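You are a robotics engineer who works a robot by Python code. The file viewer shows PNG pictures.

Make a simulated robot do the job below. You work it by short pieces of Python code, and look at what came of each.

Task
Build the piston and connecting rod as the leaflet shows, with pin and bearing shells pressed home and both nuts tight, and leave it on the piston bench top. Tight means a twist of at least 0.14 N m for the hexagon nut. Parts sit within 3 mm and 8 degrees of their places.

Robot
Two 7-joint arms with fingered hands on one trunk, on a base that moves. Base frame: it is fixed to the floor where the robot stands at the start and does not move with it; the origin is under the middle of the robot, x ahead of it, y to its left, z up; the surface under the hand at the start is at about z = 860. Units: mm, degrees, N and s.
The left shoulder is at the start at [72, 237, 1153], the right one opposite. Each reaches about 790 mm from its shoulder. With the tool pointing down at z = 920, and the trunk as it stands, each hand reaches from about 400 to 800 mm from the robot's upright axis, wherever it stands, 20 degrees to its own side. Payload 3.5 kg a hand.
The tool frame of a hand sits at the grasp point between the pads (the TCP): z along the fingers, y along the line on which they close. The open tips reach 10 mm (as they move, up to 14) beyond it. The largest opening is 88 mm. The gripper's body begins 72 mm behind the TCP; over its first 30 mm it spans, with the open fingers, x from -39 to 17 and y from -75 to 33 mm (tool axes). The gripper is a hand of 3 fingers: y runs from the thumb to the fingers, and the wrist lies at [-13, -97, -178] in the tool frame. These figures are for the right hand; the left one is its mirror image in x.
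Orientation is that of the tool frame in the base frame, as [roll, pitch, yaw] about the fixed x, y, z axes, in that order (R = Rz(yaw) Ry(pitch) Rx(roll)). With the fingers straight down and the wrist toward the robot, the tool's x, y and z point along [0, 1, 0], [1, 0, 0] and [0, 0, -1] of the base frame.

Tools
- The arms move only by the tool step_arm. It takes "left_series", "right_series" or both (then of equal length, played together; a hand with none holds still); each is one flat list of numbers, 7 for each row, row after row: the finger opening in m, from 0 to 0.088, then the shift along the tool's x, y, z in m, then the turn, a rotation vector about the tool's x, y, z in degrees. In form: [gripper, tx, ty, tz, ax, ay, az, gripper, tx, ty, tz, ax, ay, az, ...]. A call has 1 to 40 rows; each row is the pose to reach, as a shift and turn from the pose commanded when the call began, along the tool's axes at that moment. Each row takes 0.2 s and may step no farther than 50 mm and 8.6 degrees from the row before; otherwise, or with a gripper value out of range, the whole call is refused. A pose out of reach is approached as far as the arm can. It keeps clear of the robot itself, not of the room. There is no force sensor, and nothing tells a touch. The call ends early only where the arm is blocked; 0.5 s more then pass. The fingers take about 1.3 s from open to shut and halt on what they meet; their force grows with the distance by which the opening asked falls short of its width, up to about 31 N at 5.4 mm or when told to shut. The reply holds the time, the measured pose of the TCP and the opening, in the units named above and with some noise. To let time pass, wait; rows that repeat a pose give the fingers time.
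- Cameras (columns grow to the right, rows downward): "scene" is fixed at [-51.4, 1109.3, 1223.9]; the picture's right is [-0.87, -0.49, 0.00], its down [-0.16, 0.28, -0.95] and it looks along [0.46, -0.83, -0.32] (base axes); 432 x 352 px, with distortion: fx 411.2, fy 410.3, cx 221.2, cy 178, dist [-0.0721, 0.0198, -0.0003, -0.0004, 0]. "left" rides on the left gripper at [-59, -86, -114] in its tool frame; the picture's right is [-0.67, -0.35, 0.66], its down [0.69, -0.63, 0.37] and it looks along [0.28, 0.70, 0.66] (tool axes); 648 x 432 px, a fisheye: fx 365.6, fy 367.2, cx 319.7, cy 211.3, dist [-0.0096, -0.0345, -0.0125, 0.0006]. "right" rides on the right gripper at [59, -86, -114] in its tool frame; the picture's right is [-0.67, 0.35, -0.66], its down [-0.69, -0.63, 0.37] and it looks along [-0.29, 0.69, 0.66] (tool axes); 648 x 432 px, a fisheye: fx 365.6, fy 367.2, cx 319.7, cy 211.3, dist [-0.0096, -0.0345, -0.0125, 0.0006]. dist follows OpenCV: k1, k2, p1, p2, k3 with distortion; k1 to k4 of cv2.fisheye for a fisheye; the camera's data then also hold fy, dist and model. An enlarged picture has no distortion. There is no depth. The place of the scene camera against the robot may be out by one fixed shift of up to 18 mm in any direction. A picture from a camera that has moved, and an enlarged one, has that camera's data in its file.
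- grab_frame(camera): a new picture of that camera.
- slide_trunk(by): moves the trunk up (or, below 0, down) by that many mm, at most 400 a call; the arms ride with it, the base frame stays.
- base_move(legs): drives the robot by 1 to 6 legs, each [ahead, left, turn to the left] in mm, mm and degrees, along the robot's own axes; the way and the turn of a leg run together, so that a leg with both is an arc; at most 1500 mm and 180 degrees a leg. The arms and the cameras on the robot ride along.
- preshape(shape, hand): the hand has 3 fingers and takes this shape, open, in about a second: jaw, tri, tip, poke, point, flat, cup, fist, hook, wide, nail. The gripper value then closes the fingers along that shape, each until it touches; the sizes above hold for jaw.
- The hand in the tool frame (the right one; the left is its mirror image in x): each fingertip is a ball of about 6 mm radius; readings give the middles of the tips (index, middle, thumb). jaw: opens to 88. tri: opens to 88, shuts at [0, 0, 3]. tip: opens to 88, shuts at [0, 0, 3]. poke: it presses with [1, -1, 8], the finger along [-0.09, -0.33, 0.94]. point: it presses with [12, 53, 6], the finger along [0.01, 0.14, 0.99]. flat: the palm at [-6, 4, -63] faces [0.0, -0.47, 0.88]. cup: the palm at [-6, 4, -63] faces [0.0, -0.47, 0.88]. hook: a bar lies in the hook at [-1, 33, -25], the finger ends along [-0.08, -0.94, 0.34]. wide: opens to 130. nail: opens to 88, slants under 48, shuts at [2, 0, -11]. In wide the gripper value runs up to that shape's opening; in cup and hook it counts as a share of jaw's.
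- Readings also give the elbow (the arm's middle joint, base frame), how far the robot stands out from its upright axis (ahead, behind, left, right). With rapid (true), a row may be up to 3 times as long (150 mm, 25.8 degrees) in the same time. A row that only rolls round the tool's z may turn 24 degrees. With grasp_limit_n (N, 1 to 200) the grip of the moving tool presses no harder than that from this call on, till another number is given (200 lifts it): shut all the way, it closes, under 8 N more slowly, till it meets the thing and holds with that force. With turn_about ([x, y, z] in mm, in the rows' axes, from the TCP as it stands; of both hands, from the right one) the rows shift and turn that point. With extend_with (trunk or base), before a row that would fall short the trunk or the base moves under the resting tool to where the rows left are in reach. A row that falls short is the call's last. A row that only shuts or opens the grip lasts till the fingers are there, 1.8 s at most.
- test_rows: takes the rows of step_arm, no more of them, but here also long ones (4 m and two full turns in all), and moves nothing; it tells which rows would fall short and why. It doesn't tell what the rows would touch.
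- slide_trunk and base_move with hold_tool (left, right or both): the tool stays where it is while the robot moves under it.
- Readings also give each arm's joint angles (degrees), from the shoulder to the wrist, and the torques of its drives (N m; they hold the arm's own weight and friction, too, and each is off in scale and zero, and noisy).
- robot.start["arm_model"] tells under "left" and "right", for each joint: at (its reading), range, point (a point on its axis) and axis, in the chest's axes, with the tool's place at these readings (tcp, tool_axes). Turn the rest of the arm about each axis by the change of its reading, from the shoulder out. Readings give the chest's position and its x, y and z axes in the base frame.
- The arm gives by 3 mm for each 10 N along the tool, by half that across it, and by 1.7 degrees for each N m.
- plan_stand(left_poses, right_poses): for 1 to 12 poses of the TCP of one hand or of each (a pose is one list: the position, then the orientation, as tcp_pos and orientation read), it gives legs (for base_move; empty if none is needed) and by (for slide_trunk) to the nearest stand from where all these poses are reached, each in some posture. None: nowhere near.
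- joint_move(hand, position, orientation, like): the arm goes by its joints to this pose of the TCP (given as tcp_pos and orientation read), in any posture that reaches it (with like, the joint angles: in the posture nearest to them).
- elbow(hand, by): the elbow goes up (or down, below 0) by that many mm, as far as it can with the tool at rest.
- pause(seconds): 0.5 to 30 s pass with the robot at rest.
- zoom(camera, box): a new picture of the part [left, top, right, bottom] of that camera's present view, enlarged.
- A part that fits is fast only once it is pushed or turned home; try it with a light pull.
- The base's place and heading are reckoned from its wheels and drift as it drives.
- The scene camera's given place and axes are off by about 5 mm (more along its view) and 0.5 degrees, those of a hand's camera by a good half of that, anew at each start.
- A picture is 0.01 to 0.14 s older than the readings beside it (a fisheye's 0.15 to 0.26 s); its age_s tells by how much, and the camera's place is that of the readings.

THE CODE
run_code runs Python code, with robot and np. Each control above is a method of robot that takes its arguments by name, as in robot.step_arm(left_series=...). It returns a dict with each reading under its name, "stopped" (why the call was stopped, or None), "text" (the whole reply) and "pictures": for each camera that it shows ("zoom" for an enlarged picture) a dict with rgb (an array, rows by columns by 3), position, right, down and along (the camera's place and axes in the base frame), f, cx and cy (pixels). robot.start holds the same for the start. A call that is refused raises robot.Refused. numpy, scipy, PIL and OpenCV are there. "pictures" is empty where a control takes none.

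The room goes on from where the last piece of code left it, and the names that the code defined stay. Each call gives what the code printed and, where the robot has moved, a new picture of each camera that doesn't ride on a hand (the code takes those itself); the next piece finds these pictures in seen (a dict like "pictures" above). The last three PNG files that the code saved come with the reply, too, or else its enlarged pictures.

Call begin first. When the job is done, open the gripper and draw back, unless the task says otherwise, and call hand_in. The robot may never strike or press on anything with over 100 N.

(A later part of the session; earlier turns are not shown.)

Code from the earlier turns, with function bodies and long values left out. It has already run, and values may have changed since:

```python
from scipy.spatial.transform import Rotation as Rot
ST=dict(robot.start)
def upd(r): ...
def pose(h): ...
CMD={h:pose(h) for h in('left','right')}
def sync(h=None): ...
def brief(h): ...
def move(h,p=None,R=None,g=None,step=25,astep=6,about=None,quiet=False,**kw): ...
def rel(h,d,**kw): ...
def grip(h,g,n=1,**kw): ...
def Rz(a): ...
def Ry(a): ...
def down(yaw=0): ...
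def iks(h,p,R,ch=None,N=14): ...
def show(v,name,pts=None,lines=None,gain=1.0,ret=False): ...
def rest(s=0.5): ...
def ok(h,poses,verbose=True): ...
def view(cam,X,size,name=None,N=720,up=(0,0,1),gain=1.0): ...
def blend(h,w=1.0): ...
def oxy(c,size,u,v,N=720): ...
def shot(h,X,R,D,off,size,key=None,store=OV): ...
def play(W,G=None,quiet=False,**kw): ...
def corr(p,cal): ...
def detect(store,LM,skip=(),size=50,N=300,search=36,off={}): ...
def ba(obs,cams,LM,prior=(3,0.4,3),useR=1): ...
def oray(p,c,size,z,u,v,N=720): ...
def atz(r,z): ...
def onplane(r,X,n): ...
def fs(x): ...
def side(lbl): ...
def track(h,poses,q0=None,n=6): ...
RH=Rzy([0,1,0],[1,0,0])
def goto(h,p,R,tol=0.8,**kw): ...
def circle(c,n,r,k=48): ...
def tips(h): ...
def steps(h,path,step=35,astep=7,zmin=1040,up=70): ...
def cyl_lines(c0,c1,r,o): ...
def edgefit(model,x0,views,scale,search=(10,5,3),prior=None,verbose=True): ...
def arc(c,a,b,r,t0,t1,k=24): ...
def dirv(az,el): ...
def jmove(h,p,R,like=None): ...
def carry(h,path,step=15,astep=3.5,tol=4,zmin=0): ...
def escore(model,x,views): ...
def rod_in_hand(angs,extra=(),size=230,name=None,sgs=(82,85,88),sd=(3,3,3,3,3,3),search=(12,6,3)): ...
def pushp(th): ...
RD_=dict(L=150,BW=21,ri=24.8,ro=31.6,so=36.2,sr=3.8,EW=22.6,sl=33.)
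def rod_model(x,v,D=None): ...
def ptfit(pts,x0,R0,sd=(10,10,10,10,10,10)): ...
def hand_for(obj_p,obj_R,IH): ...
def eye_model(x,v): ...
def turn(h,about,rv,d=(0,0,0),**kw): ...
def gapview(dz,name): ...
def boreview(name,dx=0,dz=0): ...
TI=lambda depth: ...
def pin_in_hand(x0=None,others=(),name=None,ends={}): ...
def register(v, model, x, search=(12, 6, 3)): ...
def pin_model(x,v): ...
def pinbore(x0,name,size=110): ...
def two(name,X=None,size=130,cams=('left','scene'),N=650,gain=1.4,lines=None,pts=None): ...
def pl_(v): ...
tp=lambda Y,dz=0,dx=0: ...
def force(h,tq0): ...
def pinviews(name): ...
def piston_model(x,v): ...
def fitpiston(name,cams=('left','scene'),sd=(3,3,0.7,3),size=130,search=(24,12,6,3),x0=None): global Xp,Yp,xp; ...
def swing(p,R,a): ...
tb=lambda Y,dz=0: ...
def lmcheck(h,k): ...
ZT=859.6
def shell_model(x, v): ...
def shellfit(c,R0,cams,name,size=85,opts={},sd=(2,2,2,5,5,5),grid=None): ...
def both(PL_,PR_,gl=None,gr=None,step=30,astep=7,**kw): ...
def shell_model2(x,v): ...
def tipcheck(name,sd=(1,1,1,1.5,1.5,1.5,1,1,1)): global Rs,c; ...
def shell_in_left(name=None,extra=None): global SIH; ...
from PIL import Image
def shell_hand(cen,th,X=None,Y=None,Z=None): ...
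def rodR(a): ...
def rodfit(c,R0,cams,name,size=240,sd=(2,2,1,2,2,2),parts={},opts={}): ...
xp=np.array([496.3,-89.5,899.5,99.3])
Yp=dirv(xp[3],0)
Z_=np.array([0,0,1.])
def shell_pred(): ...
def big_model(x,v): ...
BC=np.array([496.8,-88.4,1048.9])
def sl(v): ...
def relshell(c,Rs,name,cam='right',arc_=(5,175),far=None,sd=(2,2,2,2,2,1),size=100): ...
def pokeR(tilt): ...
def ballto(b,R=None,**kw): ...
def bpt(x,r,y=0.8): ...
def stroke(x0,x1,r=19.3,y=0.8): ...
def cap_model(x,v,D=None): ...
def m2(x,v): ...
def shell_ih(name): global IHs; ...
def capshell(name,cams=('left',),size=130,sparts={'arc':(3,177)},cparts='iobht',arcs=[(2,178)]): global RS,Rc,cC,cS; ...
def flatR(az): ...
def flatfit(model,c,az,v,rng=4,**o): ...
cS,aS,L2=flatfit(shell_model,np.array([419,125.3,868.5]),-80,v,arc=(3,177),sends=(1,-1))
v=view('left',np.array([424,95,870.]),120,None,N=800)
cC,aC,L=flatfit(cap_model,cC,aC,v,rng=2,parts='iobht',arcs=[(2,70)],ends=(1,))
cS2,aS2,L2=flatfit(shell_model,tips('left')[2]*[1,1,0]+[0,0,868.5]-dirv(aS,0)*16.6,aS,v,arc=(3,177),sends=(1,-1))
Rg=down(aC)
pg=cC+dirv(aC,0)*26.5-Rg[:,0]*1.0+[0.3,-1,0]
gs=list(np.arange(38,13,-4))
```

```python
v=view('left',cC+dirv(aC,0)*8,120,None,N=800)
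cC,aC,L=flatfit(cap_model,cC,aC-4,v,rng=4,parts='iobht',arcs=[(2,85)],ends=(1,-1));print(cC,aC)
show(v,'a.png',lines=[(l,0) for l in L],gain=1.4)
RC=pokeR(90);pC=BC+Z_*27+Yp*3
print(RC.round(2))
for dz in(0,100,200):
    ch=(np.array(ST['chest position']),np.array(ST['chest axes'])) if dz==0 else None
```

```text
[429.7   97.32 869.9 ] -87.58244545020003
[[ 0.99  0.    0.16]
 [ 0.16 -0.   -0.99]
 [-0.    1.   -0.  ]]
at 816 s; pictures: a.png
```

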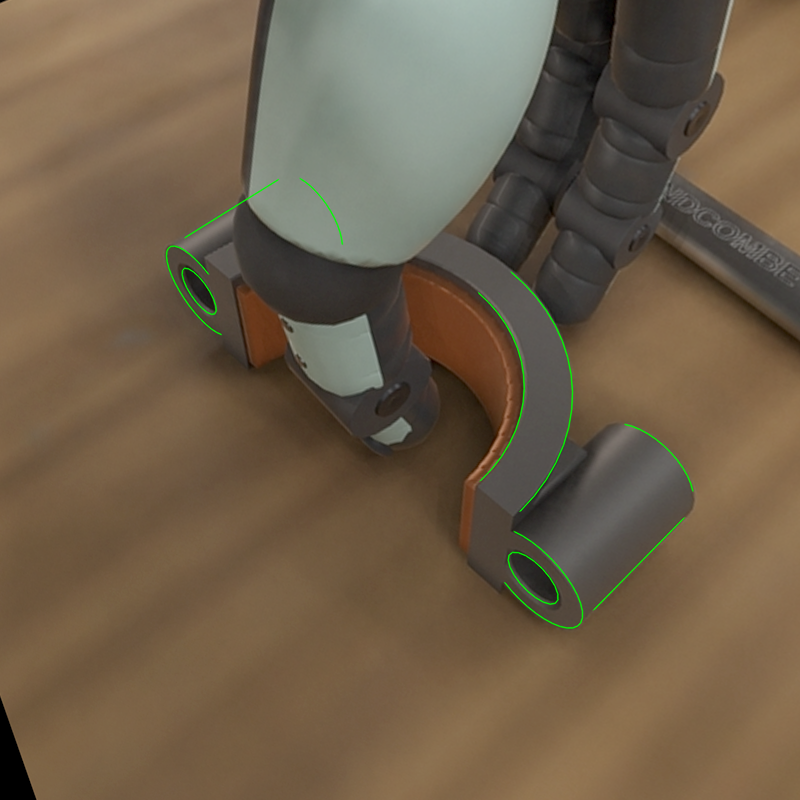

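```python
CHhi=(np.array([-23.9,-130,1314.]),np.array([[0.9999,0.0019,-0.0155],[-0.0019,1,0.0013],[0.0155,-0.0013,0.9999]]).T)
CHmid=(np.array([-5,-130,1220.]),Ry(5))
for nm,ch in(('now',None),('mid',CHmid),('hi',CHhi)):
    print(nm)
    for z in(0,45): iks('left',pC+Z_*z,RC,ch)
```

```text
now
   left [ 37.  -0.  10. 100. 136. -75. -44.] margin 23 elbow [227.  92. 842.] wrist [480.  92. 979.]
   left [ 49.  48. -41. 101.   9.  49.  39.] margin 43 elbow [273. 290. 959.] wrist [480.  92. 979.]
   left [  67.   59.  -68.  101. -112.  -63. -132.] margin 40 elbow [ 301.  308. 1041.] wrist [480.  92. 979.]
   left [ 41.   2.  10. 103. 132. -70. -39.] margin 25 elbow [248.  98. 855.] wrist [ 480.   92. 1024.]
   left [ 53.  51. -39. 104.  14.  43.  42.] margin 40 elbow [283. 296. 980.] wrist [ 480.   92. 1024.]
   left [  69.   62.  -64.  105. -112.  -57. -132.] margin 39 elbow [ 300.  313. 1059.] wrist [ 480.   92. 1024.]
mid
   left [ 32.  -6.  18.  75. 145. -98. -55.] margin 17 elbow [194.  68. 962.] wrist [480.  92. 979.]
   left [ 43.  36. -47.  76.  -6.  71.  32.] margin 59 elbow [ 242.  243. 1036.] wrist [480.  92. 979.]
   left [  61.   45.  -80.   77. -110.  -84. -124.] margin 48 elbow [ 286.  257. 1113.] wrist [480.  92. 979.]
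   left [ 33.  -5.  15.  82. 142. -91. -51.] margin 18 elbow [200.  73. 964.] wrist [ 480.   92. 1024.]
   left [ 45.  40. -46.  83.  -1.  64.  35.] margin 61 elbow [ 247.  258. 1054.] wrist [ 480.   92. 1024.]
   left [  63.   50.  -78.   84. -110.  -78. -126.] margin 46 elbow [ 286.  272. 1136.] wrist [ 480.   92. 1024.]
hi
   left [  40.   -9.   40.   42.  143. -126.  -59.] margin 14 elbow [ 217.   59. 1091.] wrist [480.  92. 979.]
   left [ 42.  21. -50.  42. -22.  99.  21.] margin 40 elbow [ 239.  170. 1115.] wrist [480.  92. 979.]
   left [  53.   26.  -83.   43. -106. -106. -107.] margin 41 elbow [ 268.  179. 1152.] wrist [480.  92. 979.]
   left [  35.   -9.   28.   57.  146. -113.  -57.] margin 14 elbow [ 200.   59. 1077.] wrist [ 480.   92. 1024.]
   left [ 41.  28. -49.  58. -15.  86.  27.] margin 51 elbow [ 234.  204. 1123.] wrist [ 480.   92. 1024.]
   left [  56.   34.  -83.   58. -107.  -96. -115.] margin 56 elbow [ 273.  215. 1181.] wrist [ 480.   92. 1024.]
at 816 s; pictures: none, as the robot has not moved
```

```python
Rg=down(aC);pg=cC+dirv(aC,0)*26.8-Rg[:,0]*2.0+[0.3,-0.8,0];pg[2]=ZT+14.6
move('left',pg,Rg,astep=3,quiet=True);rest();print(flatR(aC).T@(tips('left')-cC).T)
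grip('left',0,1,grasp_limit_n=14);rest();print(ST['left_fingertips'])
t,R=pose('left');IHc=(R.T@(cC-t),R.T@flatR(aC))
rel('left',[0,0,14],step=4,quiet=True);rest()
def cap_ih(name=None,extra=(),size=110,search=(16,8,4,3),sd=(1.5,1.5,1.5,4,4,4)):
    global IHc
    t,R=pose('left');c=t+R@IHc[0];Rs=R@IHc[1]
    v=view('left',c+Rs[:,1]*8,size,None,N=760);v['R0']=Rs;v['arcs']=[(2,80),(150,178)];v['parts']='iobhe'
    x=edgefit(cap_model,np.r_[c,0,0,0],[v],sd,search=search,verbose=False)
    Rs=Rot.from_rotvec(x[3:],degrees=True).as_matrix()@Rs;IHc=(R.T@(x[:3]-t),R.T@Rs);print('cap in hand',IHc[0],Rot.from_matrix(IHc[1]@np.diag([-1,1,-1.])).as_rotvec(degrees=True),'score',round(escore(cap_model,x,[v]),2))
    if name: show(v,name,lines=[(l,0) for l in cap_model(x,v)],gain=1.4)
    return x[:3],Rs,v
cap_ih('a.png');rest(6);cap_ih('b.png');print(ST['left_fingertips'])
```

```text
[[ 6.93 -7.97  2.04]
 [43.75 43.2   6.45]
 [-0.29 -0.09  2.4 ]]
left: [428.8, 71.6, 873.1] [-179.7, 0.0, 2.6] open 4.5 q [40.7, 62.9, -24.8, 115.2, 122.2, -90.1, -14.2] err (array([-0.3,  1.9, -1.1]), array([0.3, 0. , 0.2]))
[[-6.0, 4.6, 3.6], [9.3, 6.4, 3.2], [-0.2, -9.4, 2.7]]
cap in hand [  1.49 -27.83   2.53] [-3.15 -3.94  1.1 ] score 1.79
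cap in hand [  1.49 -28.17   4.93] [-1.99 -0.51 -0.6 ] score 2.24
[[-5.6, 4.9, 2.4], [8.8, 6.3, 2.7], [-0.2, -9.4, 2.7]]
at 827 s; pictures: scene, a.png, b.png
```

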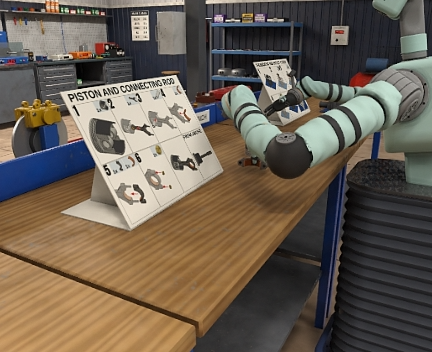

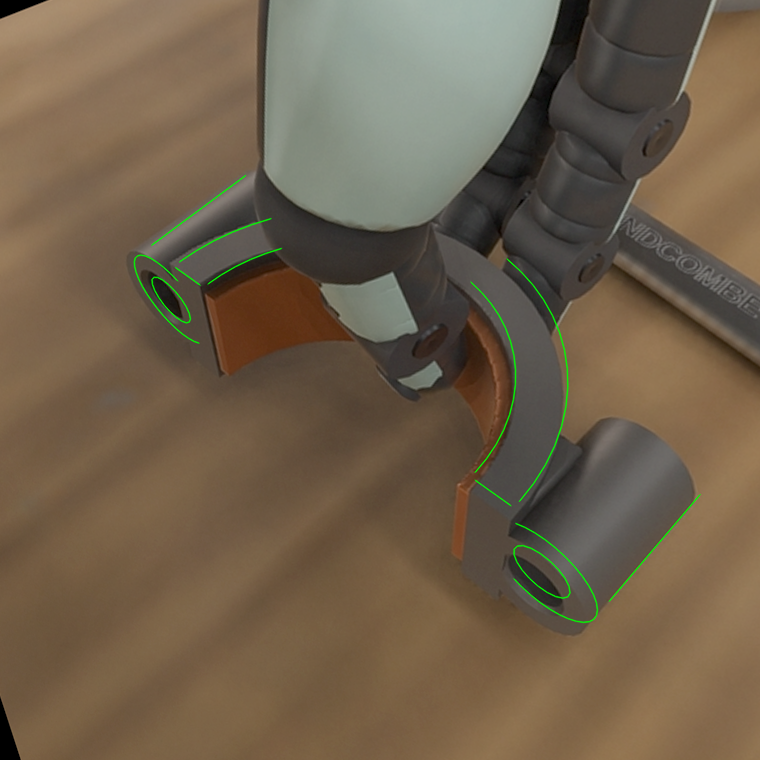

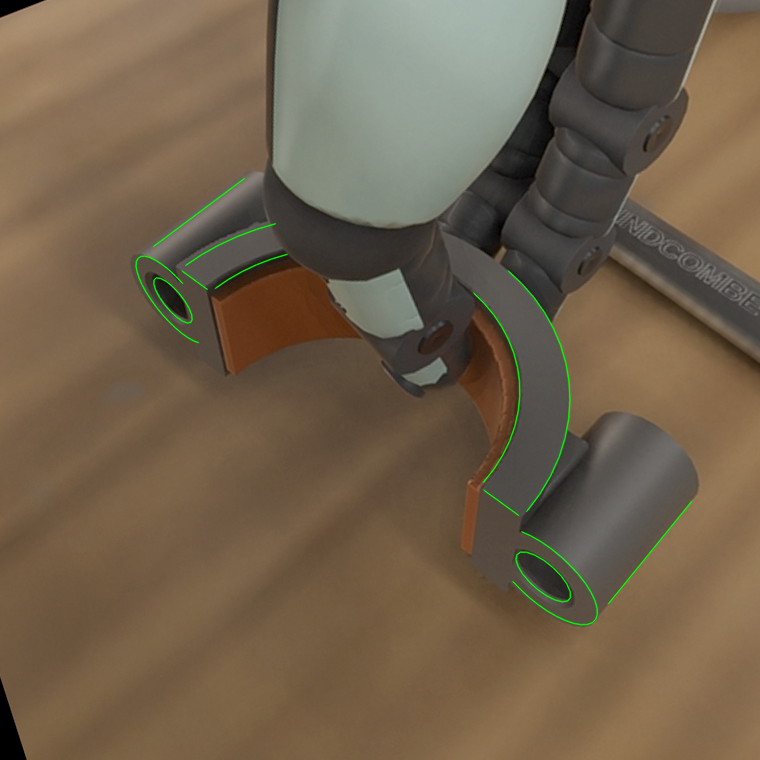

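```python
r=upd(robot.slide_trunk(by=155));rest();print(r['stopped']);sync('left');sync('right')
for h in('left','right'):print(brief(h),ST[h+'_elbow'])
print(ST['chest position'])
pW=BC+Z_*80+Yp*55
pa=[(np.array([450,20,1090.]),pokeR(30)),(np.array([475,-15,1120.]),pokeR(60)),(pW,RC)]
track('left',pa+[(pC+Z_*45,RC),(pC,RC)]);print(ok('left',pa+[(pC+Z_*45,RC),(pC,RC)]))
```

```text
None
left: [428.7, 71.0, 1042.8] [-179.8, 0.0, 2.6] open 3.3 q [47.2, 63.1, -41.1, 103.9, 126.2, -83.3, -22.7] [211.2, 344.7, 1197.1]
right: [518.9, -259.8, 1145.5] [-89.8, -50.6, 8.8] open 51.2 q [43.0, 57.2, -34.4, 94.2, 130.0, -53.5, 86.3] [210.6, -587.3, 1164.1]
[-17.5, -128.7, 1266.3]
   left [ 450.   20. 1090.] [ 31.  42. -11. 100. 127. -86. -25.] 0.0 elbow [ 188.  290. 1085.] wrist [ 435.  193. 1196.]
   left [ 475.  -15. 1120.] [ 28.  15.   9.  90. 134. -94. -35.] 0.0 elbow [ 188.  178. 1020.] wrist [ 455.  187. 1125.]
   left [ 488.  -34. 1129.] [  31.   -4.   24.   74.  148. -106.  -47.] 0.0 elbow [ 191.   85. 1014.] wrist [ 472.  143. 1032.]
   left [ 496.  -85. 1121.] [  33.   -8.   21.   70.  144. -102.  -54.] 0.0 elbow [ 194.   62. 1020.] wrist [ 480.   92. 1024.]
   left [ 496.  -85. 1076.] [  34.   -8.   25.   61.  146. -111.  -57.] 0.0 elbow [ 198.   61. 1022.] wrist [480.  92. 979.]
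True
at 830 s; pictures: scene
```

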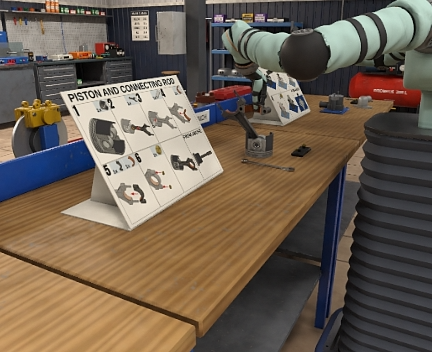

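```python
carry('left',pa,step=20,astep=5);rest()
cap_ih('b.png')
Ru=Rz(xp[3]-90)@RH;pu=xp[:3]+[0,0,84]-Yp*2.0
pl,Rl=swing(pu,Ru,39.3);print(ok('right',[(pl-Yp*70+Z_*30,Rl),(pl,Rl),(pu,Ru)]))
steps('right',[(pl-Yp*70+Z_*30,Rl),(pl-Yp*35,Rl)],zmin=0);rest()
ce,Rr,_=rodfit(xp[:3],rodR(39.3),['right','scene'],'a.png',size=140,sd=(2,2,1,1,1,1))
vs=fitpiston('c.png',cams=('left','right'),sd=(3,3,0.3,3))
```

```text
left: [449.8, 19.5, 1090.8] [149.9, 0.3, 9.4] open 3.4 q [35.5, 55.5, -26.0, 101.6, 134.8, -67.3, -36.2] (array([-0.2, -0.5,  0.8]), array([-0.1,  0.3,  0.1])) [188.2, 333.8, 1139.9]
left: [475.1, -15.3, 1119.7] [119.9, 0.3, 9.2] open 3.4 q [28.7, 35.1, -12.9, 90.5, 148.7, -70.6, -54.1] (array([ 0.1, -0.3, -0.3]), array([-0.1,  0.3, -0.1])) [185.8, 264.5, 1060.9]
left: [487.4, -35.0, 1129.5] [90.0, 0.0, 9.2] open 2.5 q [27.6, 7.6, 6.3, 75.2, 158.9, -91.2, -60.2] (array([-0.5, -0.9,  0.6]), array([-0. , -0. , -0.1])) [182.5, 140.5, 1010.8]
cap in hand [  1.29 -29.25   1.64] [ 1.6  -1.9  -0.32] score 2.95
True
right: [560.6, -152.3, 996.6] [-90.3, -50.7, 9.6] open 51.2 q [44.0, 29.3, -40.2, 66.7, 120.6, -48.3, 66.9] (array([ 0.2, -0.3,  2.1]), array([-0.2, -0. ,  0.1])) [253.4, -469.4, 1090.2]
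right: [554.8, -118.2, 965.4] [-90.3, -50.7, 9.7] open 51.2 q [43.5, 23.1, -40.9, 61.6, 118.4, -45.6, 62.6] (array([ 0. , -0.8,  0.9]), array([-0.2, -0. ,  0.2])) [252.0, -436.6, 1077.0]
rod eye [498.62 -79.67 896.26] big [ 588.5   -69.33 1016.53] X [0.6  0.07 0.8 ] Z [-0.17  0.98  0.04] lean 36.9 score 1.99
Traceback (most recent call last):
  File "code182", line 7, in <module>
    vs=fitpiston('c.png',cams=('left','right'),sd=(3,3,0.3,3))
  File "code91", line 18, in fitpiston
    vs=[view(c,x0[:3]+[0,0,10],size,None,N=560) for c in cams]
        ~~~~^^^^^^^^^^^^^^^^^^^^^^^^^^^^^^^^^^^
  File "code18", line 5, in view
    p=rawzoom(cam,X,size);v=virt(cc(p),X,size,N,up);v['raw']=p;v['cam']=cam
  File "code9", line 38, in rawzoom
    if b[2]-b[0]<8 or b[3]-b[1]<8: raise Exception(f'not in view {cam} {uv}')
                                   ^^^^^^^^^^^^^^^^^^^^^^^^^^^^^^^^^^^^^^^^^^
Exception: not in view left [532.15 542.31]
at 839 s; pictures: scene, b.png, a.png
```

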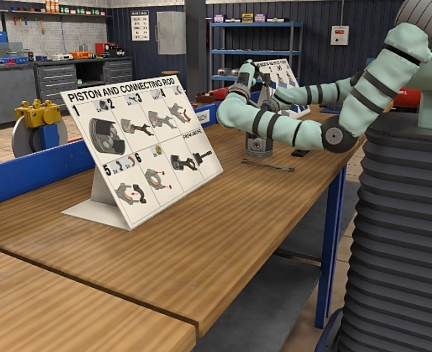

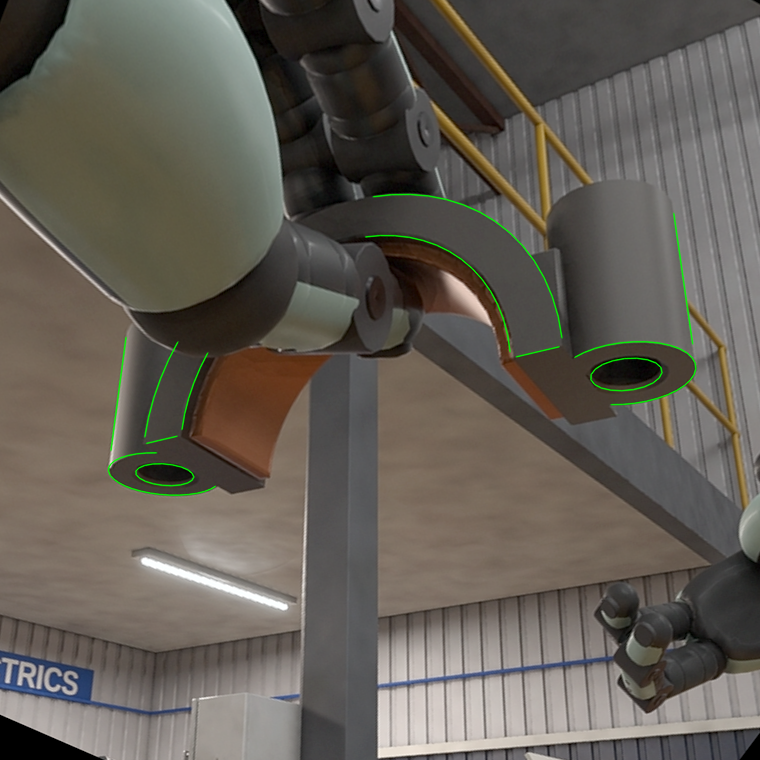

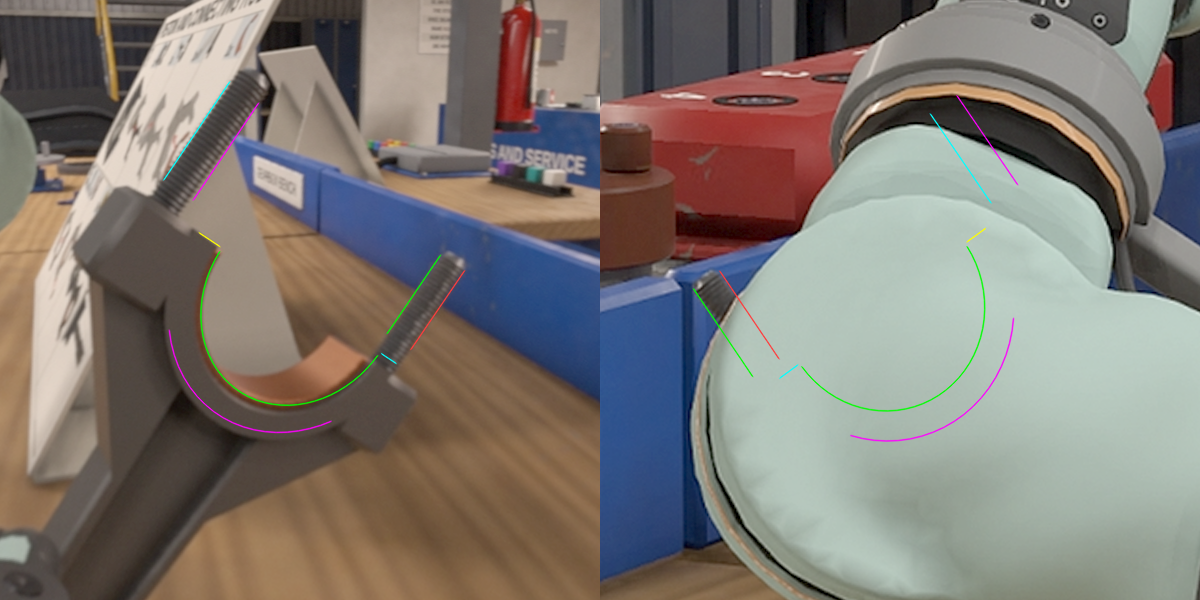

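```python
vs=fitpiston('c.png',cams=('scene','right'),sd=(2,2,0.3,2))
xp[2]=899.6
Ru=Rz(xp[3]-90)@RH;pu=xp[:3]+[0,0,84]-Yp*1.5
pl,Rl=swing(pu,Ru,39.3)
move('right',pl,Rl,step=7);rest()
def bigfit(cam,c,R0,name=None,parts='ops',size=110,sd=(2,2,2,1,1,1),rng=3,**o):
    v=view(cam,c+R0[:,0]*3,size,None,N=700);v['R0']=R0;v['parts']=parts;v.update(o)
    g=np.arange(-rng,rng+.1,1.)
    st=sorted([np.r_[c+R0[:,0]*a+R0[:,1]*b,0,0,0] for a in g for b in g],key=lambda y:-escore(big_model,y,[v]))[0]
    x=edgefit(big_model,st,[v],sd,search=(10,6,3),verbose=False);R=Rot.from_rotvec(x[3:],degrees=True).as_matrix()@R0
    print(cam,'big',x[:3],'rot',R0.T@x[3:],'score',round(escore(big_model,x,[v]),2))
    if name: show(v,name,lines=[(l,0) for l in big_model(x,v)],gain=1.4)
    return x[:3],R,v
cb,Rbb,_=bigfit('right',xp[:3]+rodR(39.3)[:,0]*150.5,rodR(39.3),'a.png')
print(Rbb.T@(tips('right')-cb).T)
```

```text
fit [493.69 -89.58 900.27 100.23] inl 0.73
right: [547.5, -82.0, 965.7] [-90.1, -51.0, 10.3] open 51.2 q [44.6, 19.9, -43.1, 61.5, 114.9, -42.4, 64.2] err (array([ 1.2, -0.4,  1.1]), array([-0. , -0.3, -0. ]))
right big [ 587.37  -70.19 1014.68] rot [-0.06 -1.58  0.08] score 2.86
[[-59.43 -73.44 -64.56]
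 [ 31.49  31.28 -33.18]
 [  0.02  -0.11   0.03]]
at 841 s; pictures: scene, c.png, a.png
```

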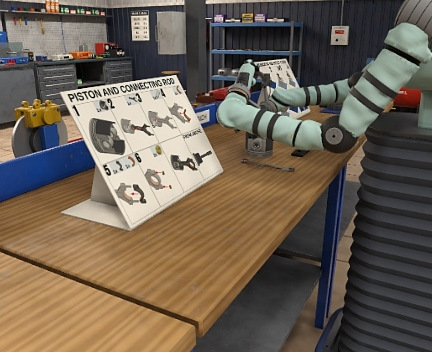

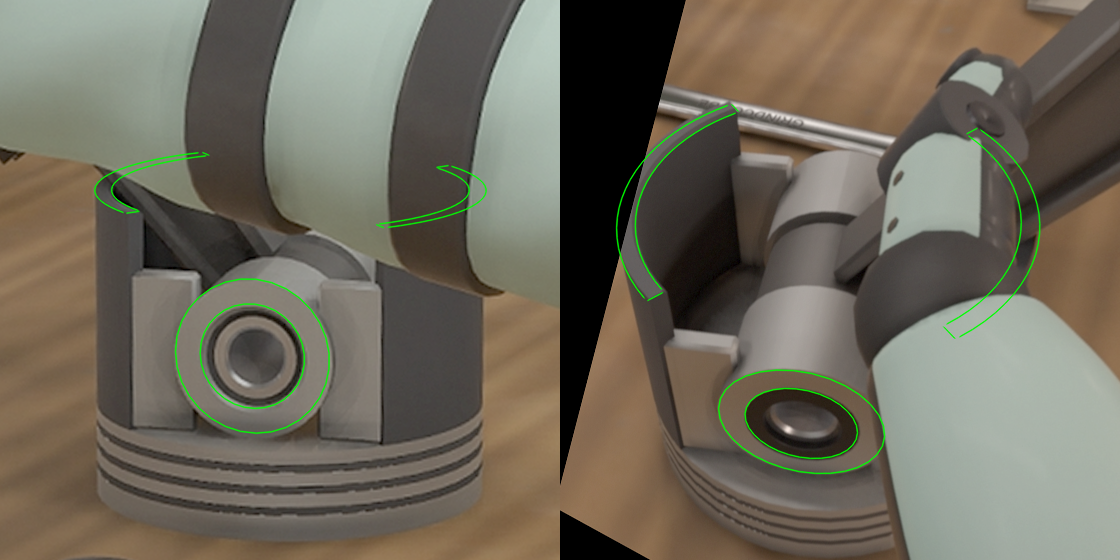

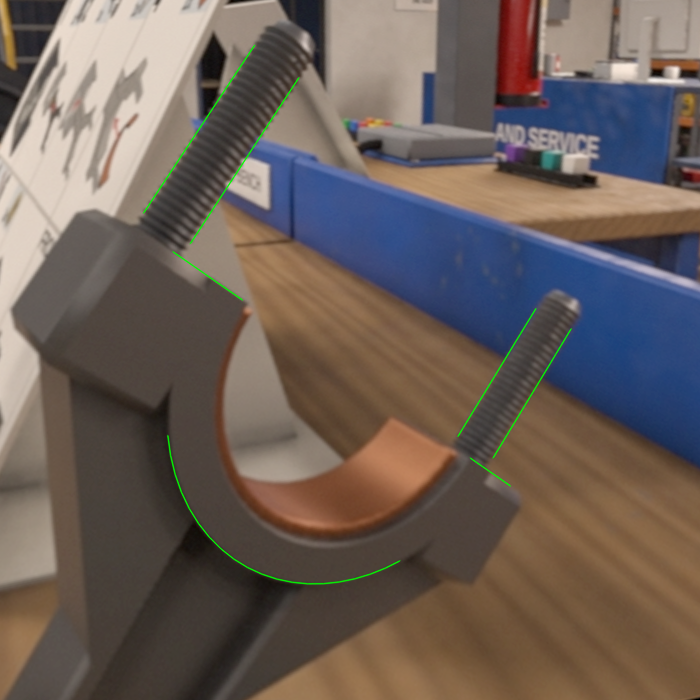

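```python
grip('right',0,1,grasp_limit_n=25);rest()
p0,R0=CMD['right']
play({'right':[swing(p0,R0,-a) for a in np.linspace(0,39.6,21)[1:]]});rest(1)
Rb=rodR(0.5);BC=xp[:3]+Rb[:,0]*150
cr,Rbr,_=bigfit('right',BC,Rb,'a.png')
cl,Rbl,_=bigfit('left',cr,Rbr,'b.png')
cc_,Rcc,_=cap_ih()
```

```text
right: [547.0, -81.8, 965.5] [-90.0, -51.0, 10.2] open 19.6 q [44.5, 19.8, -43.0, 61.6, 114.9, -42.2, 64.1] err (array([ 0.7, -0.2,  0.9]), array([ 0.1, -0.3, -0. ]))
right: [493.7, -91.4, 984.3] [82.7, -89.6, -162.5] open 18.9 q [24.4, 10.0, -22.3, 73.6, 119.9, -44.1, 10.5] err (array([ 0.2, -0.3,  0.7]), array([ 0.1, -0.1, -0. ]))
right big [ 497.16  -87.81 1050.05] rot [-0.   -1.09  0.96] score 2.76
left big [ 495.82  -89.97 1049.82] rot [0.4  0.44 0.05] score 3.35
cap in hand [  0.9  -28.99   2.58] [ 2.52 -1.5  -1.06] score 2.78
at 850 s; pictures: scene, a.png, b.png
```

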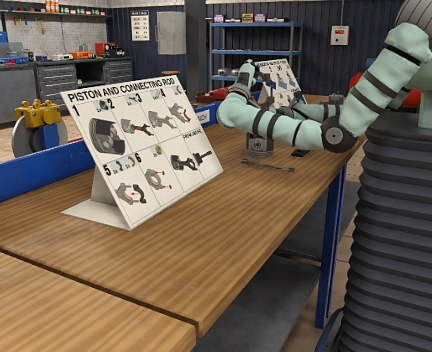

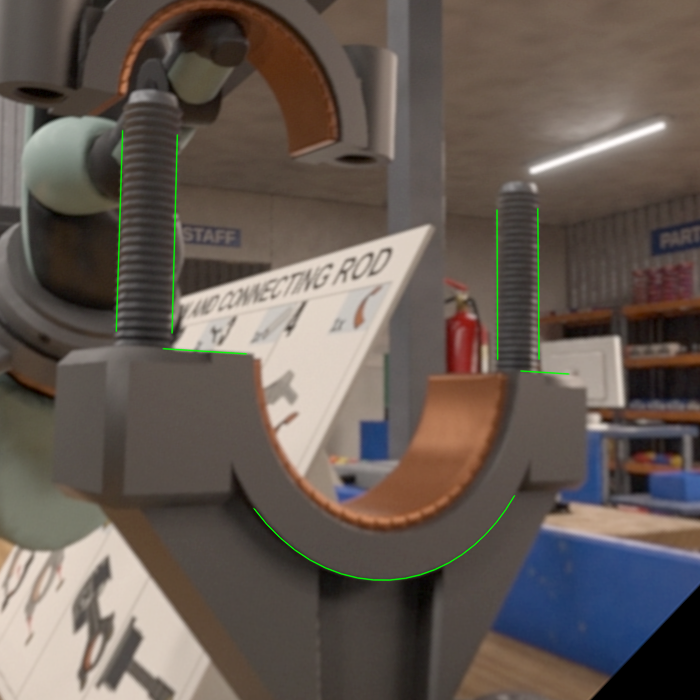

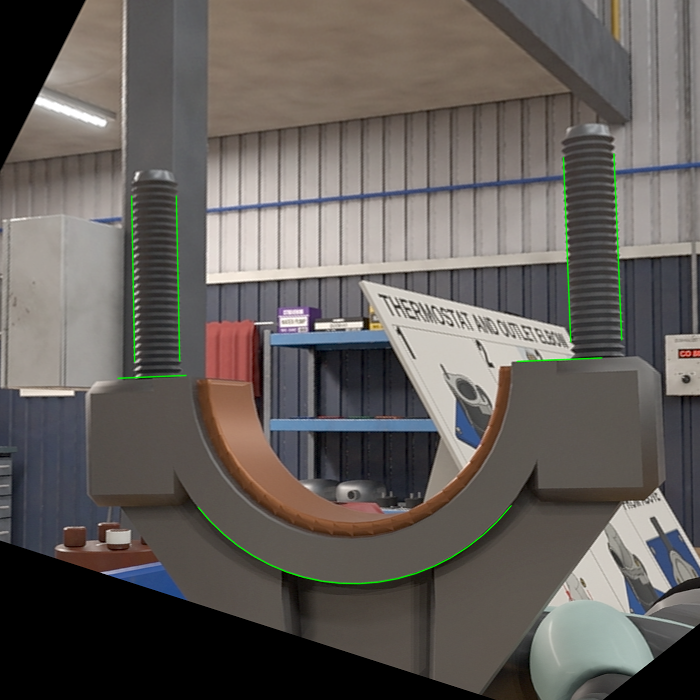

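```python
def capR(Rr): return np.stack([-Rr[:,1],Rr[:,0],Rr[:,2]],1)
def pairfit(name,h0,size=115,search=(14,7,4,3),caparcs={'left':[(2,80),(150,178)],'right':[(2,178)]},stud_top=31):
    global cl,Rbl,cr,Rbr,REL
    t,R=pose('left');c=t+R@IHc[0];Rc_=R@IHc[1]
    rel0=Rbl.T@(c-cl);Rrel0=Rbl.T@Rc_
    vs=[]
    for cam,(cb,Rb_) in(('left',(cl,Rbl)),('right',(cr,Rbr))):
        v=view(cam,cb+Rb_[:,0]*(h0/2+5),size,None,N=800);v['b']=(cb,Rb_);vs.append(v)
    def mod(x,v):
        k=6 if v['cam']=='left' else 12;cb,Rb_=v['b'];Rb2=Rot.from_rotvec(x[k+3:k+6],degrees=True).as_matrix()@Rb_;cb2=cb+x[k:k+3]
        vb=v.setdefault('vb',{'position':v['position'],'parts':'op'});vb['R0']=Rb2
        L=big_model(np.r_[cb2,0,0,0],vb)
        if stud_top>5:
            for e in(1,-1): L+=cyl_lines(cb2+Rb2[:,1]*36*e+Rb2[:,0]*2,cb2+Rb2[:,1]*36*e+Rb2[:,0]*stud_top,RD_['sr'],v['position'])
        vc=v.setdefault('vc',{'position':v['position'],'parts':'obhe' if h0>25 else 'obe','arcs':caparcs[v['cam']]})
        vc['R0']=Rb2@Rot.from_rotvec(x[3:6],degrees=True).as_matrix()@Rrel0
        return L+cap_model(np.r_[cb2+Rb2@x[:3],0,0,0],vc)
    x=edgefit(mod,np.r_[rel0,np.zeros(15)],vs,[2,2,2,2,2,2]+[2,2,2,1,1,1]*2,search=search,verbose=False)
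    Rrel=Rot.from_rotvec(x[3:6],degrees=True).as_matrix()@Rrel0
    rv=Rot.from_matrix(Rrel@capR(np.eye(3)).T).as_rotvec(degrees=True)
    Image.fromarray(np.hstack([show(v,None,lines=[(l,0) for l in mod(x,v)],gain=1.4,ret=True) for v in vs])).save(name)
    cl=cl+x[6:9];Rbl=Rot.from_rotvec(x[9:12],degrees=True).as_matrix()@Rbl;cr=cr+x[12:15];Rbr=Rot.from_rotvec(x[15:18],degrees=True).as_matrix()@Rbr
    REL=(x[:3],rv);print('cap in rod (up,X,Y)',x[:3],'rot (up,X,Y)',rv,'big',cl,cr,'score',round(escore(mod,x,vs),2))
    return vs
ph,Rh=hand_for(cl+Rbl[:,0]*41,capR(Rbl),IHc);print(ok('left',[(ph+Z_*8,Rh),(ph,Rh),(ph-Z_*41,Rh)]))
move('left',ph+Z_*8,Rh,step=10,quiet=True);move('left',ph,Rh,step=4);rest()
pairfit('a.png',41)
```

```text
True
left: [494.5, -84.8, 1119.3] [86.7, 0.9, 11.8] open 2.5 q [28.2, -0.4, 6.1, 72.0, 154.5, -88.2, -67.6] err (array([-0.8,  0.6, -0.3]), array([-0.2,  0.4, -0.4]))
cap in rod (up,X,Y) [40.9  -1.37  0.8 ] rot (up,X,Y) [-0.29  0.47 -0.17] big [ 495.09  -88.23 1048.59] [ 496.49  -89.34 1050.4 ] score 2.45
at 853 s; pictures: scene, a.png
```

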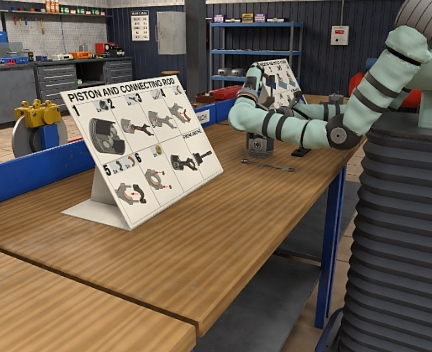

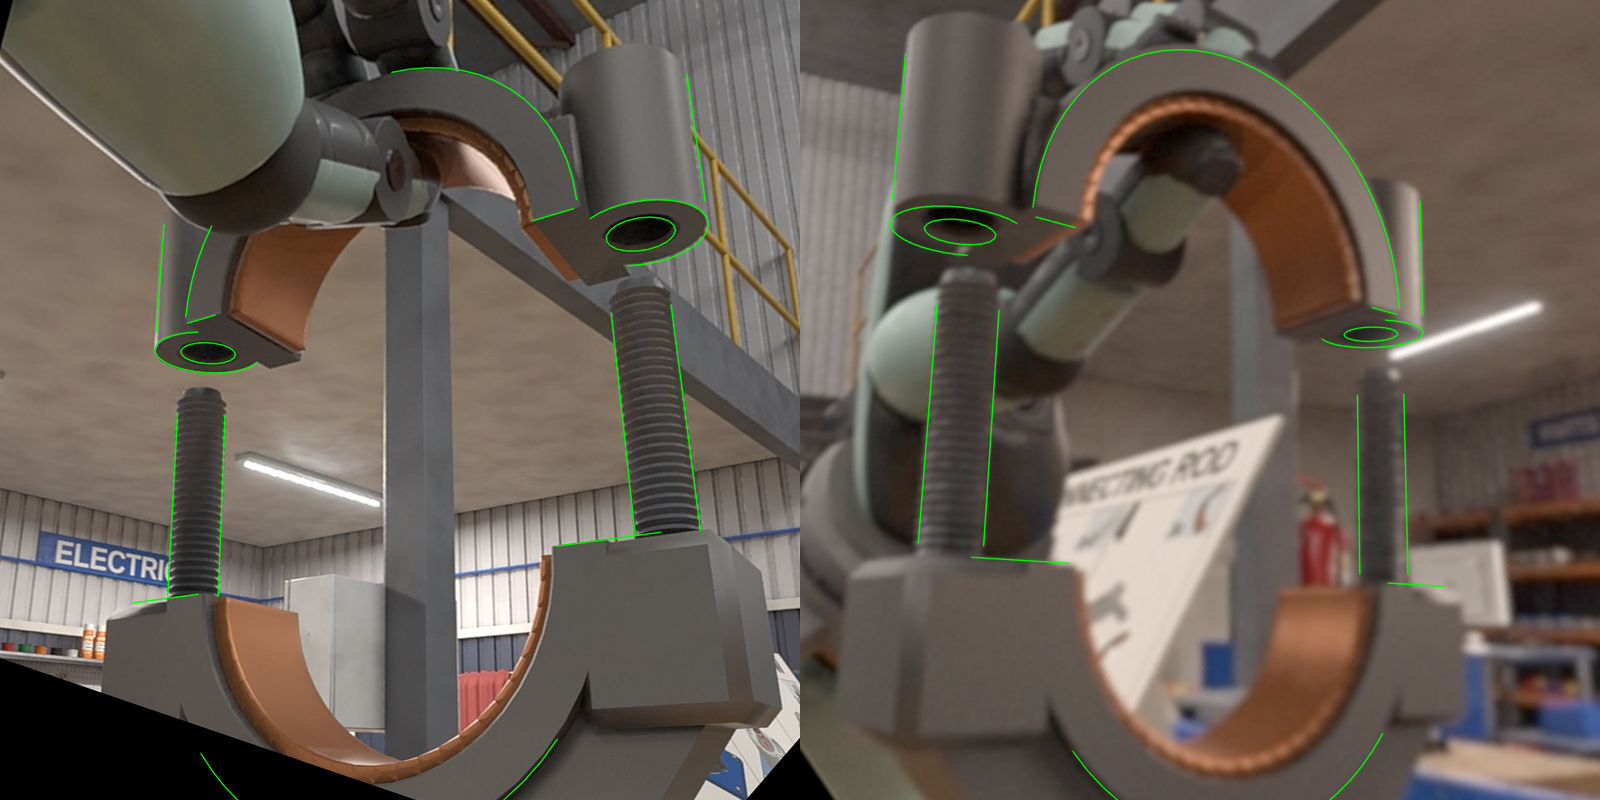

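```python
def capstep(h,gain=1.0,rot=True,step=1.5):
    d,rv=REL;t,R=pose('left');c=t+R@IHc[0]
    turn('left',c,-(Rbl@rv)*0.8*rot,Rbl@np.array([h-d[0],-d[1]*gain,-d[2]*gain]),step=step,quiet=True);rest()
capstep(36.5)
vs=pairfit('a.png',36)
```

```text
cap in rod (up,X,Y) [37.13  1.9  -2.83] rot (up,X,Y) [ 2.    0.25 -0.11] big [ 493.27  -87.83 1049.52] [ 494.64  -90.75 1050.08] score 2.19
at 854 s; pictures: scene, a.png
```

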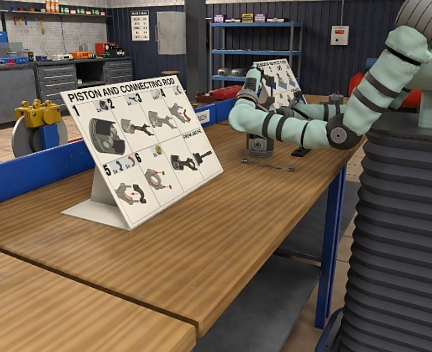

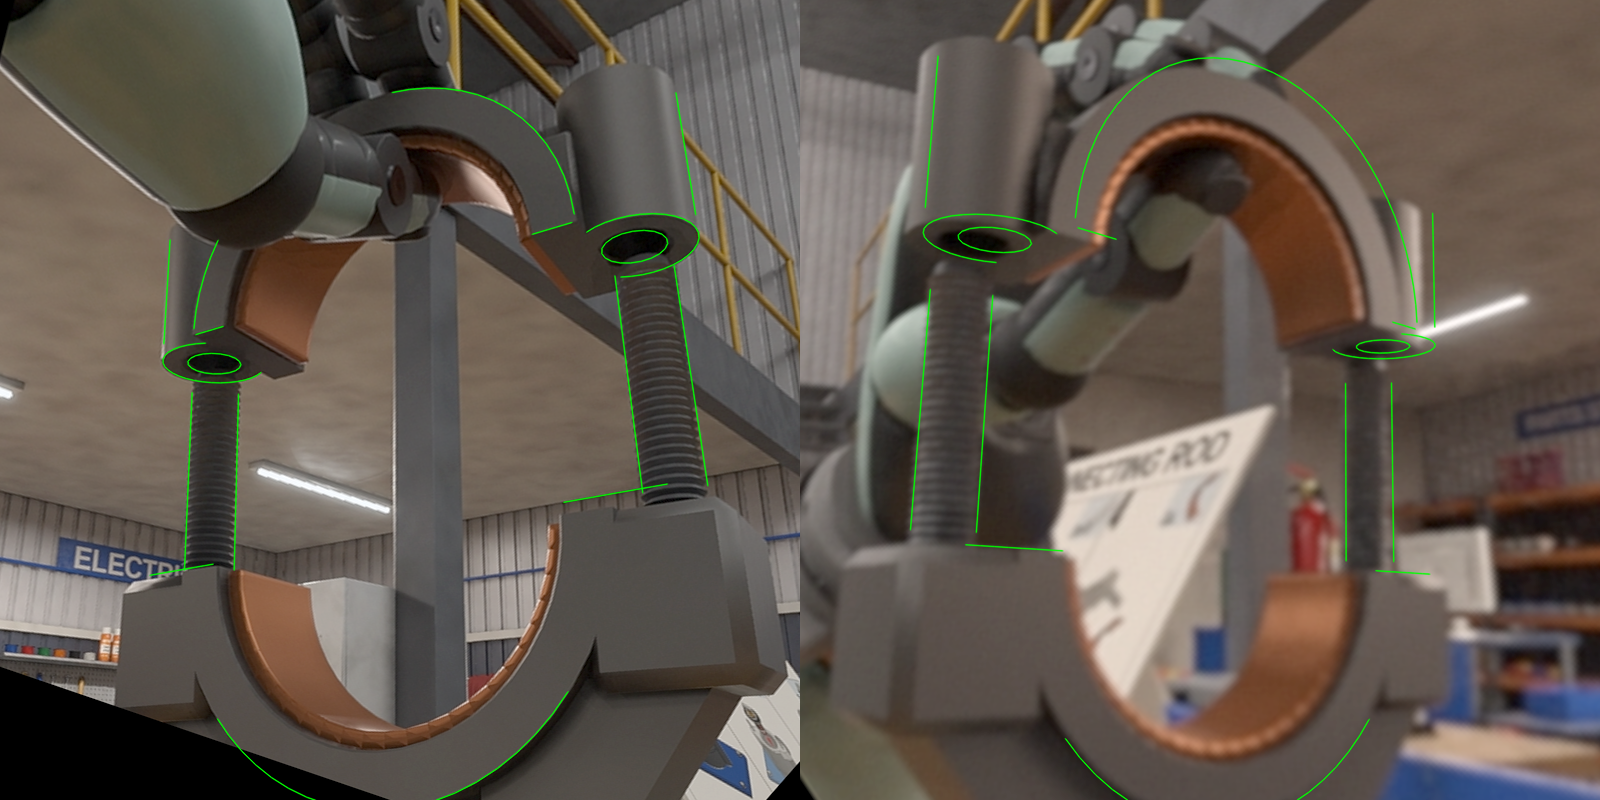

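```python
def pairfit(name,rel0,rv0=(0,0,0),size=125,caparcs={'left':[(2,80),(150,178)],'right':[(2,178)]},stud_top=None):
    global cl,Rbl,cr,Rbr,REL
    rel0=np.array(rel0,float);h0=rel0[0];stud_top=min(31,h0-4) if stud_top is None else stud_top
    vs=[]
    for cam,(cb,Rb_) in(('left',(cl,Rbl)),('right',(cr,Rbr))):
        v=view(cam,cb+Rb_[:,0]*(h0/2+2),size,None,N=800);v['b']=(cb,Rb_);vs.append(v)
    def mod(x,v,which='bc'):
        k=6 if v['cam']=='left' else 12;cb,Rb_=v['b'];Rb2=Rot.from_rotvec(x[k+3:k+6],degrees=True).as_matrix()@Rb_;cb2=cb+x[k:k+3];L=[]
        if 'b' in which:
            vb=v.setdefault('vb',{'position':v['position'],'parts':'op'});vb['R0']=Rb2
            L=big_model(np.r_[cb2,0,0,0],vb)
            if stud_top>5:
                for e in(1,-1): L+=cyl_lines(cb2+Rb2[:,1]*36*e+Rb2[:,0]*2,cb2+Rb2[:,1]*36*e+Rb2[:,0]*stud_top,RD_['sr'],v['position'])
        if 'c' in which:
            vc=v.setdefault('vc',{'position':v['position'],'parts':'obhe' if h0>25 else 'obe','arcs':caparcs[v['cam']]})
            vc['R0']=Rb2@Rot.from_rotvec(x[3:6],degrees=True).as_matrix()@capR(np.eye(3));L=L+cap_model(np.r_[cb2+Rb2@x[:3],0,0,0],vc)
        return L
    x=np.r_[rel0,rv0,np.zeros(12)];g=np.arange(-4,4.1,0.5)
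    for v,k in zip(vs,(6,12)):
        def cand(a,b): y=x.copy();y[k:k+3]=v['right']*a+v['down']*b;return y
        x=max([cand(a,b) for a in g for b in g],key=lambda y:escore(lambda y,v:mod(y,v,'b'),y,[v]))
    g=np.arange(-2,2.1,0.67)
    x=max([x+np.r_[a,b,c,np.zeros(15)] for a in g for b in g for c in g],key=lambda y:escore(lambda y,v:mod(y,v,'c'),y,vs))
    x=edgefit(mod,x,vs,[2,2,2,1.5,1.5,1.5]+[1.5,1.5,1.5,.7,.7,.7]*2,search=(7,4,3,3),verbose=False)
    Image.fromarray(np.hstack([show(v,None,lines=[(l,0) for l in mod(x,v)],gain=1.4,ret=True) for v in vs])).save(name)
    cl=cl+x[6:9];Rbl=Rot.from_rotvec(x[9:12],degrees=True).as_matrix()@Rbl;cr=cr+x[12:15];Rbr=Rot.from_rotvec(x[15:18],degrees=True).as_matrix()@Rbr
    REL=(x[:3],x[3:6]);print('cap in rod (up,X,Y)',x[:3],'rot (up,X,Y)',x[3:6],'big',cl,cr,'score',round(escore(mod,x,vs),2))
    return vs
cl=np.array([495.3,-88.8,1049.0]);cr=np.array([496.6,-88.8,1050.2]);Rbl=Rot.from_rotvec(Rb@[0.2,-0.8,1.0],degrees=True).as_matrix()@Rb;Rbr=Rbl.copy()
vs=pairfit('a.png',(36.8,0,0))
```

```text
cap in rod (up,X,Y) [37.1   1.11 -0.02] rot (up,X,Y) [ 0.29 -0.42  0.82] big [ 494.82  -89.75 1049.41] [ 494.99  -89.92 1050.3 ] score 2.7
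at 854 s; pictures: a.png
```

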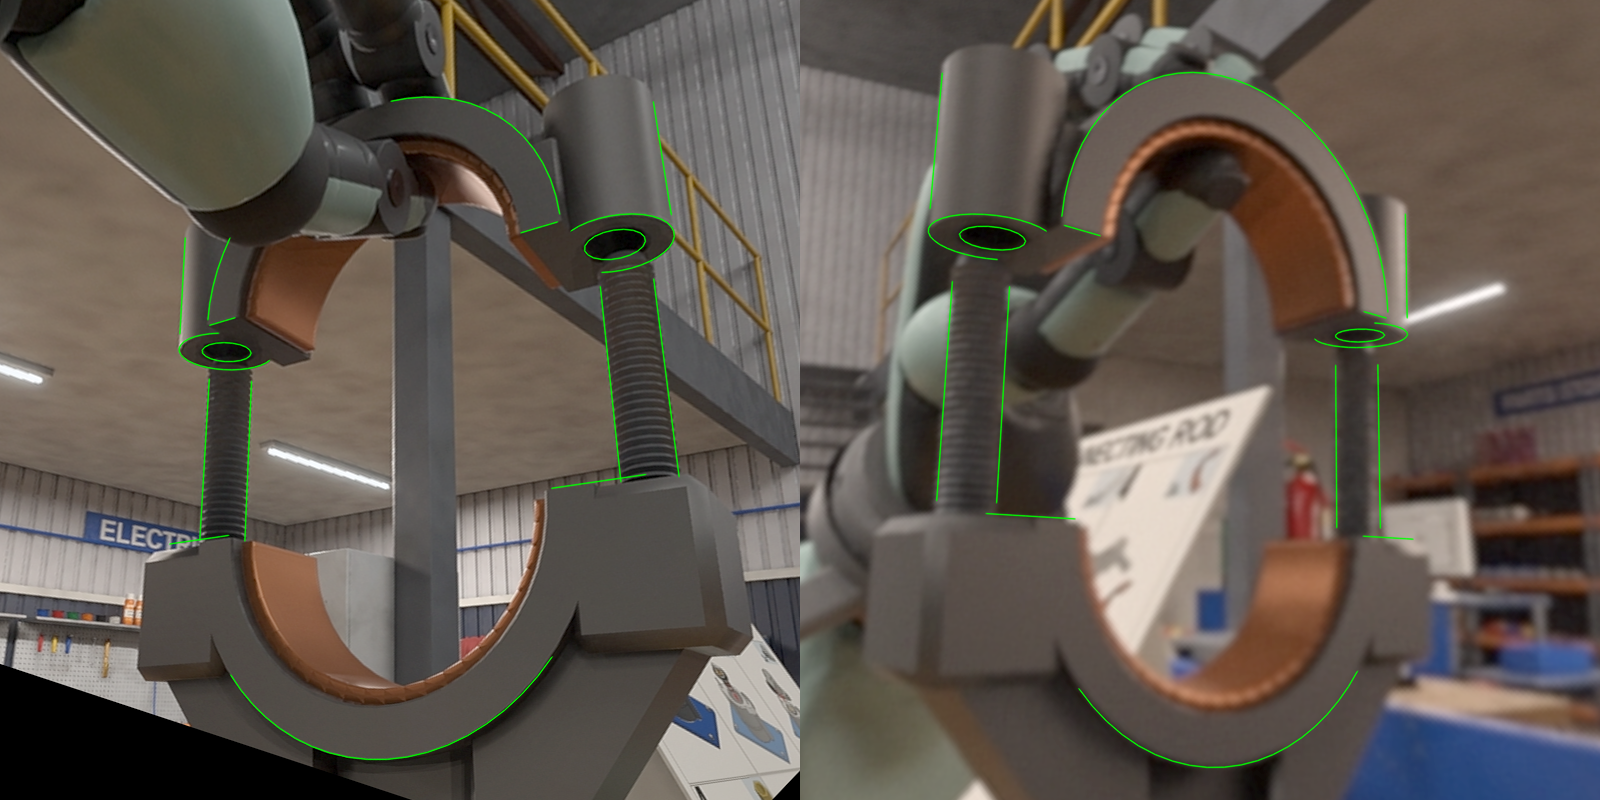

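```python
rest();tq0=np.array(ST['left_joint torques'])
capstep(36,gain=0.75,rot=False,step=1)
rel('left',-Rbl[:,0]*5.5,step=1.2,quiet=True);rest()
print(force('left',tq0),ST['left_fingertips'])
vs=pairfit('a.png',(31,0,0))
```

```text
[-0.19  0.28 -0.5 ] [[-6.0, 4.4, 2.5], [9.1, 5.0, 2.8], [0.0, -8.1, 1.9]]
cap in rod (up,X,Y) [30.41  0.4   0.22] rot (up,X,Y) [ 0.37 -0.02  1.09] big [ 494.44  -89.98 1048.86] [ 495.01  -89.96 1050.34] score 2.56
at 858 s; pictures: scene, a.png
```

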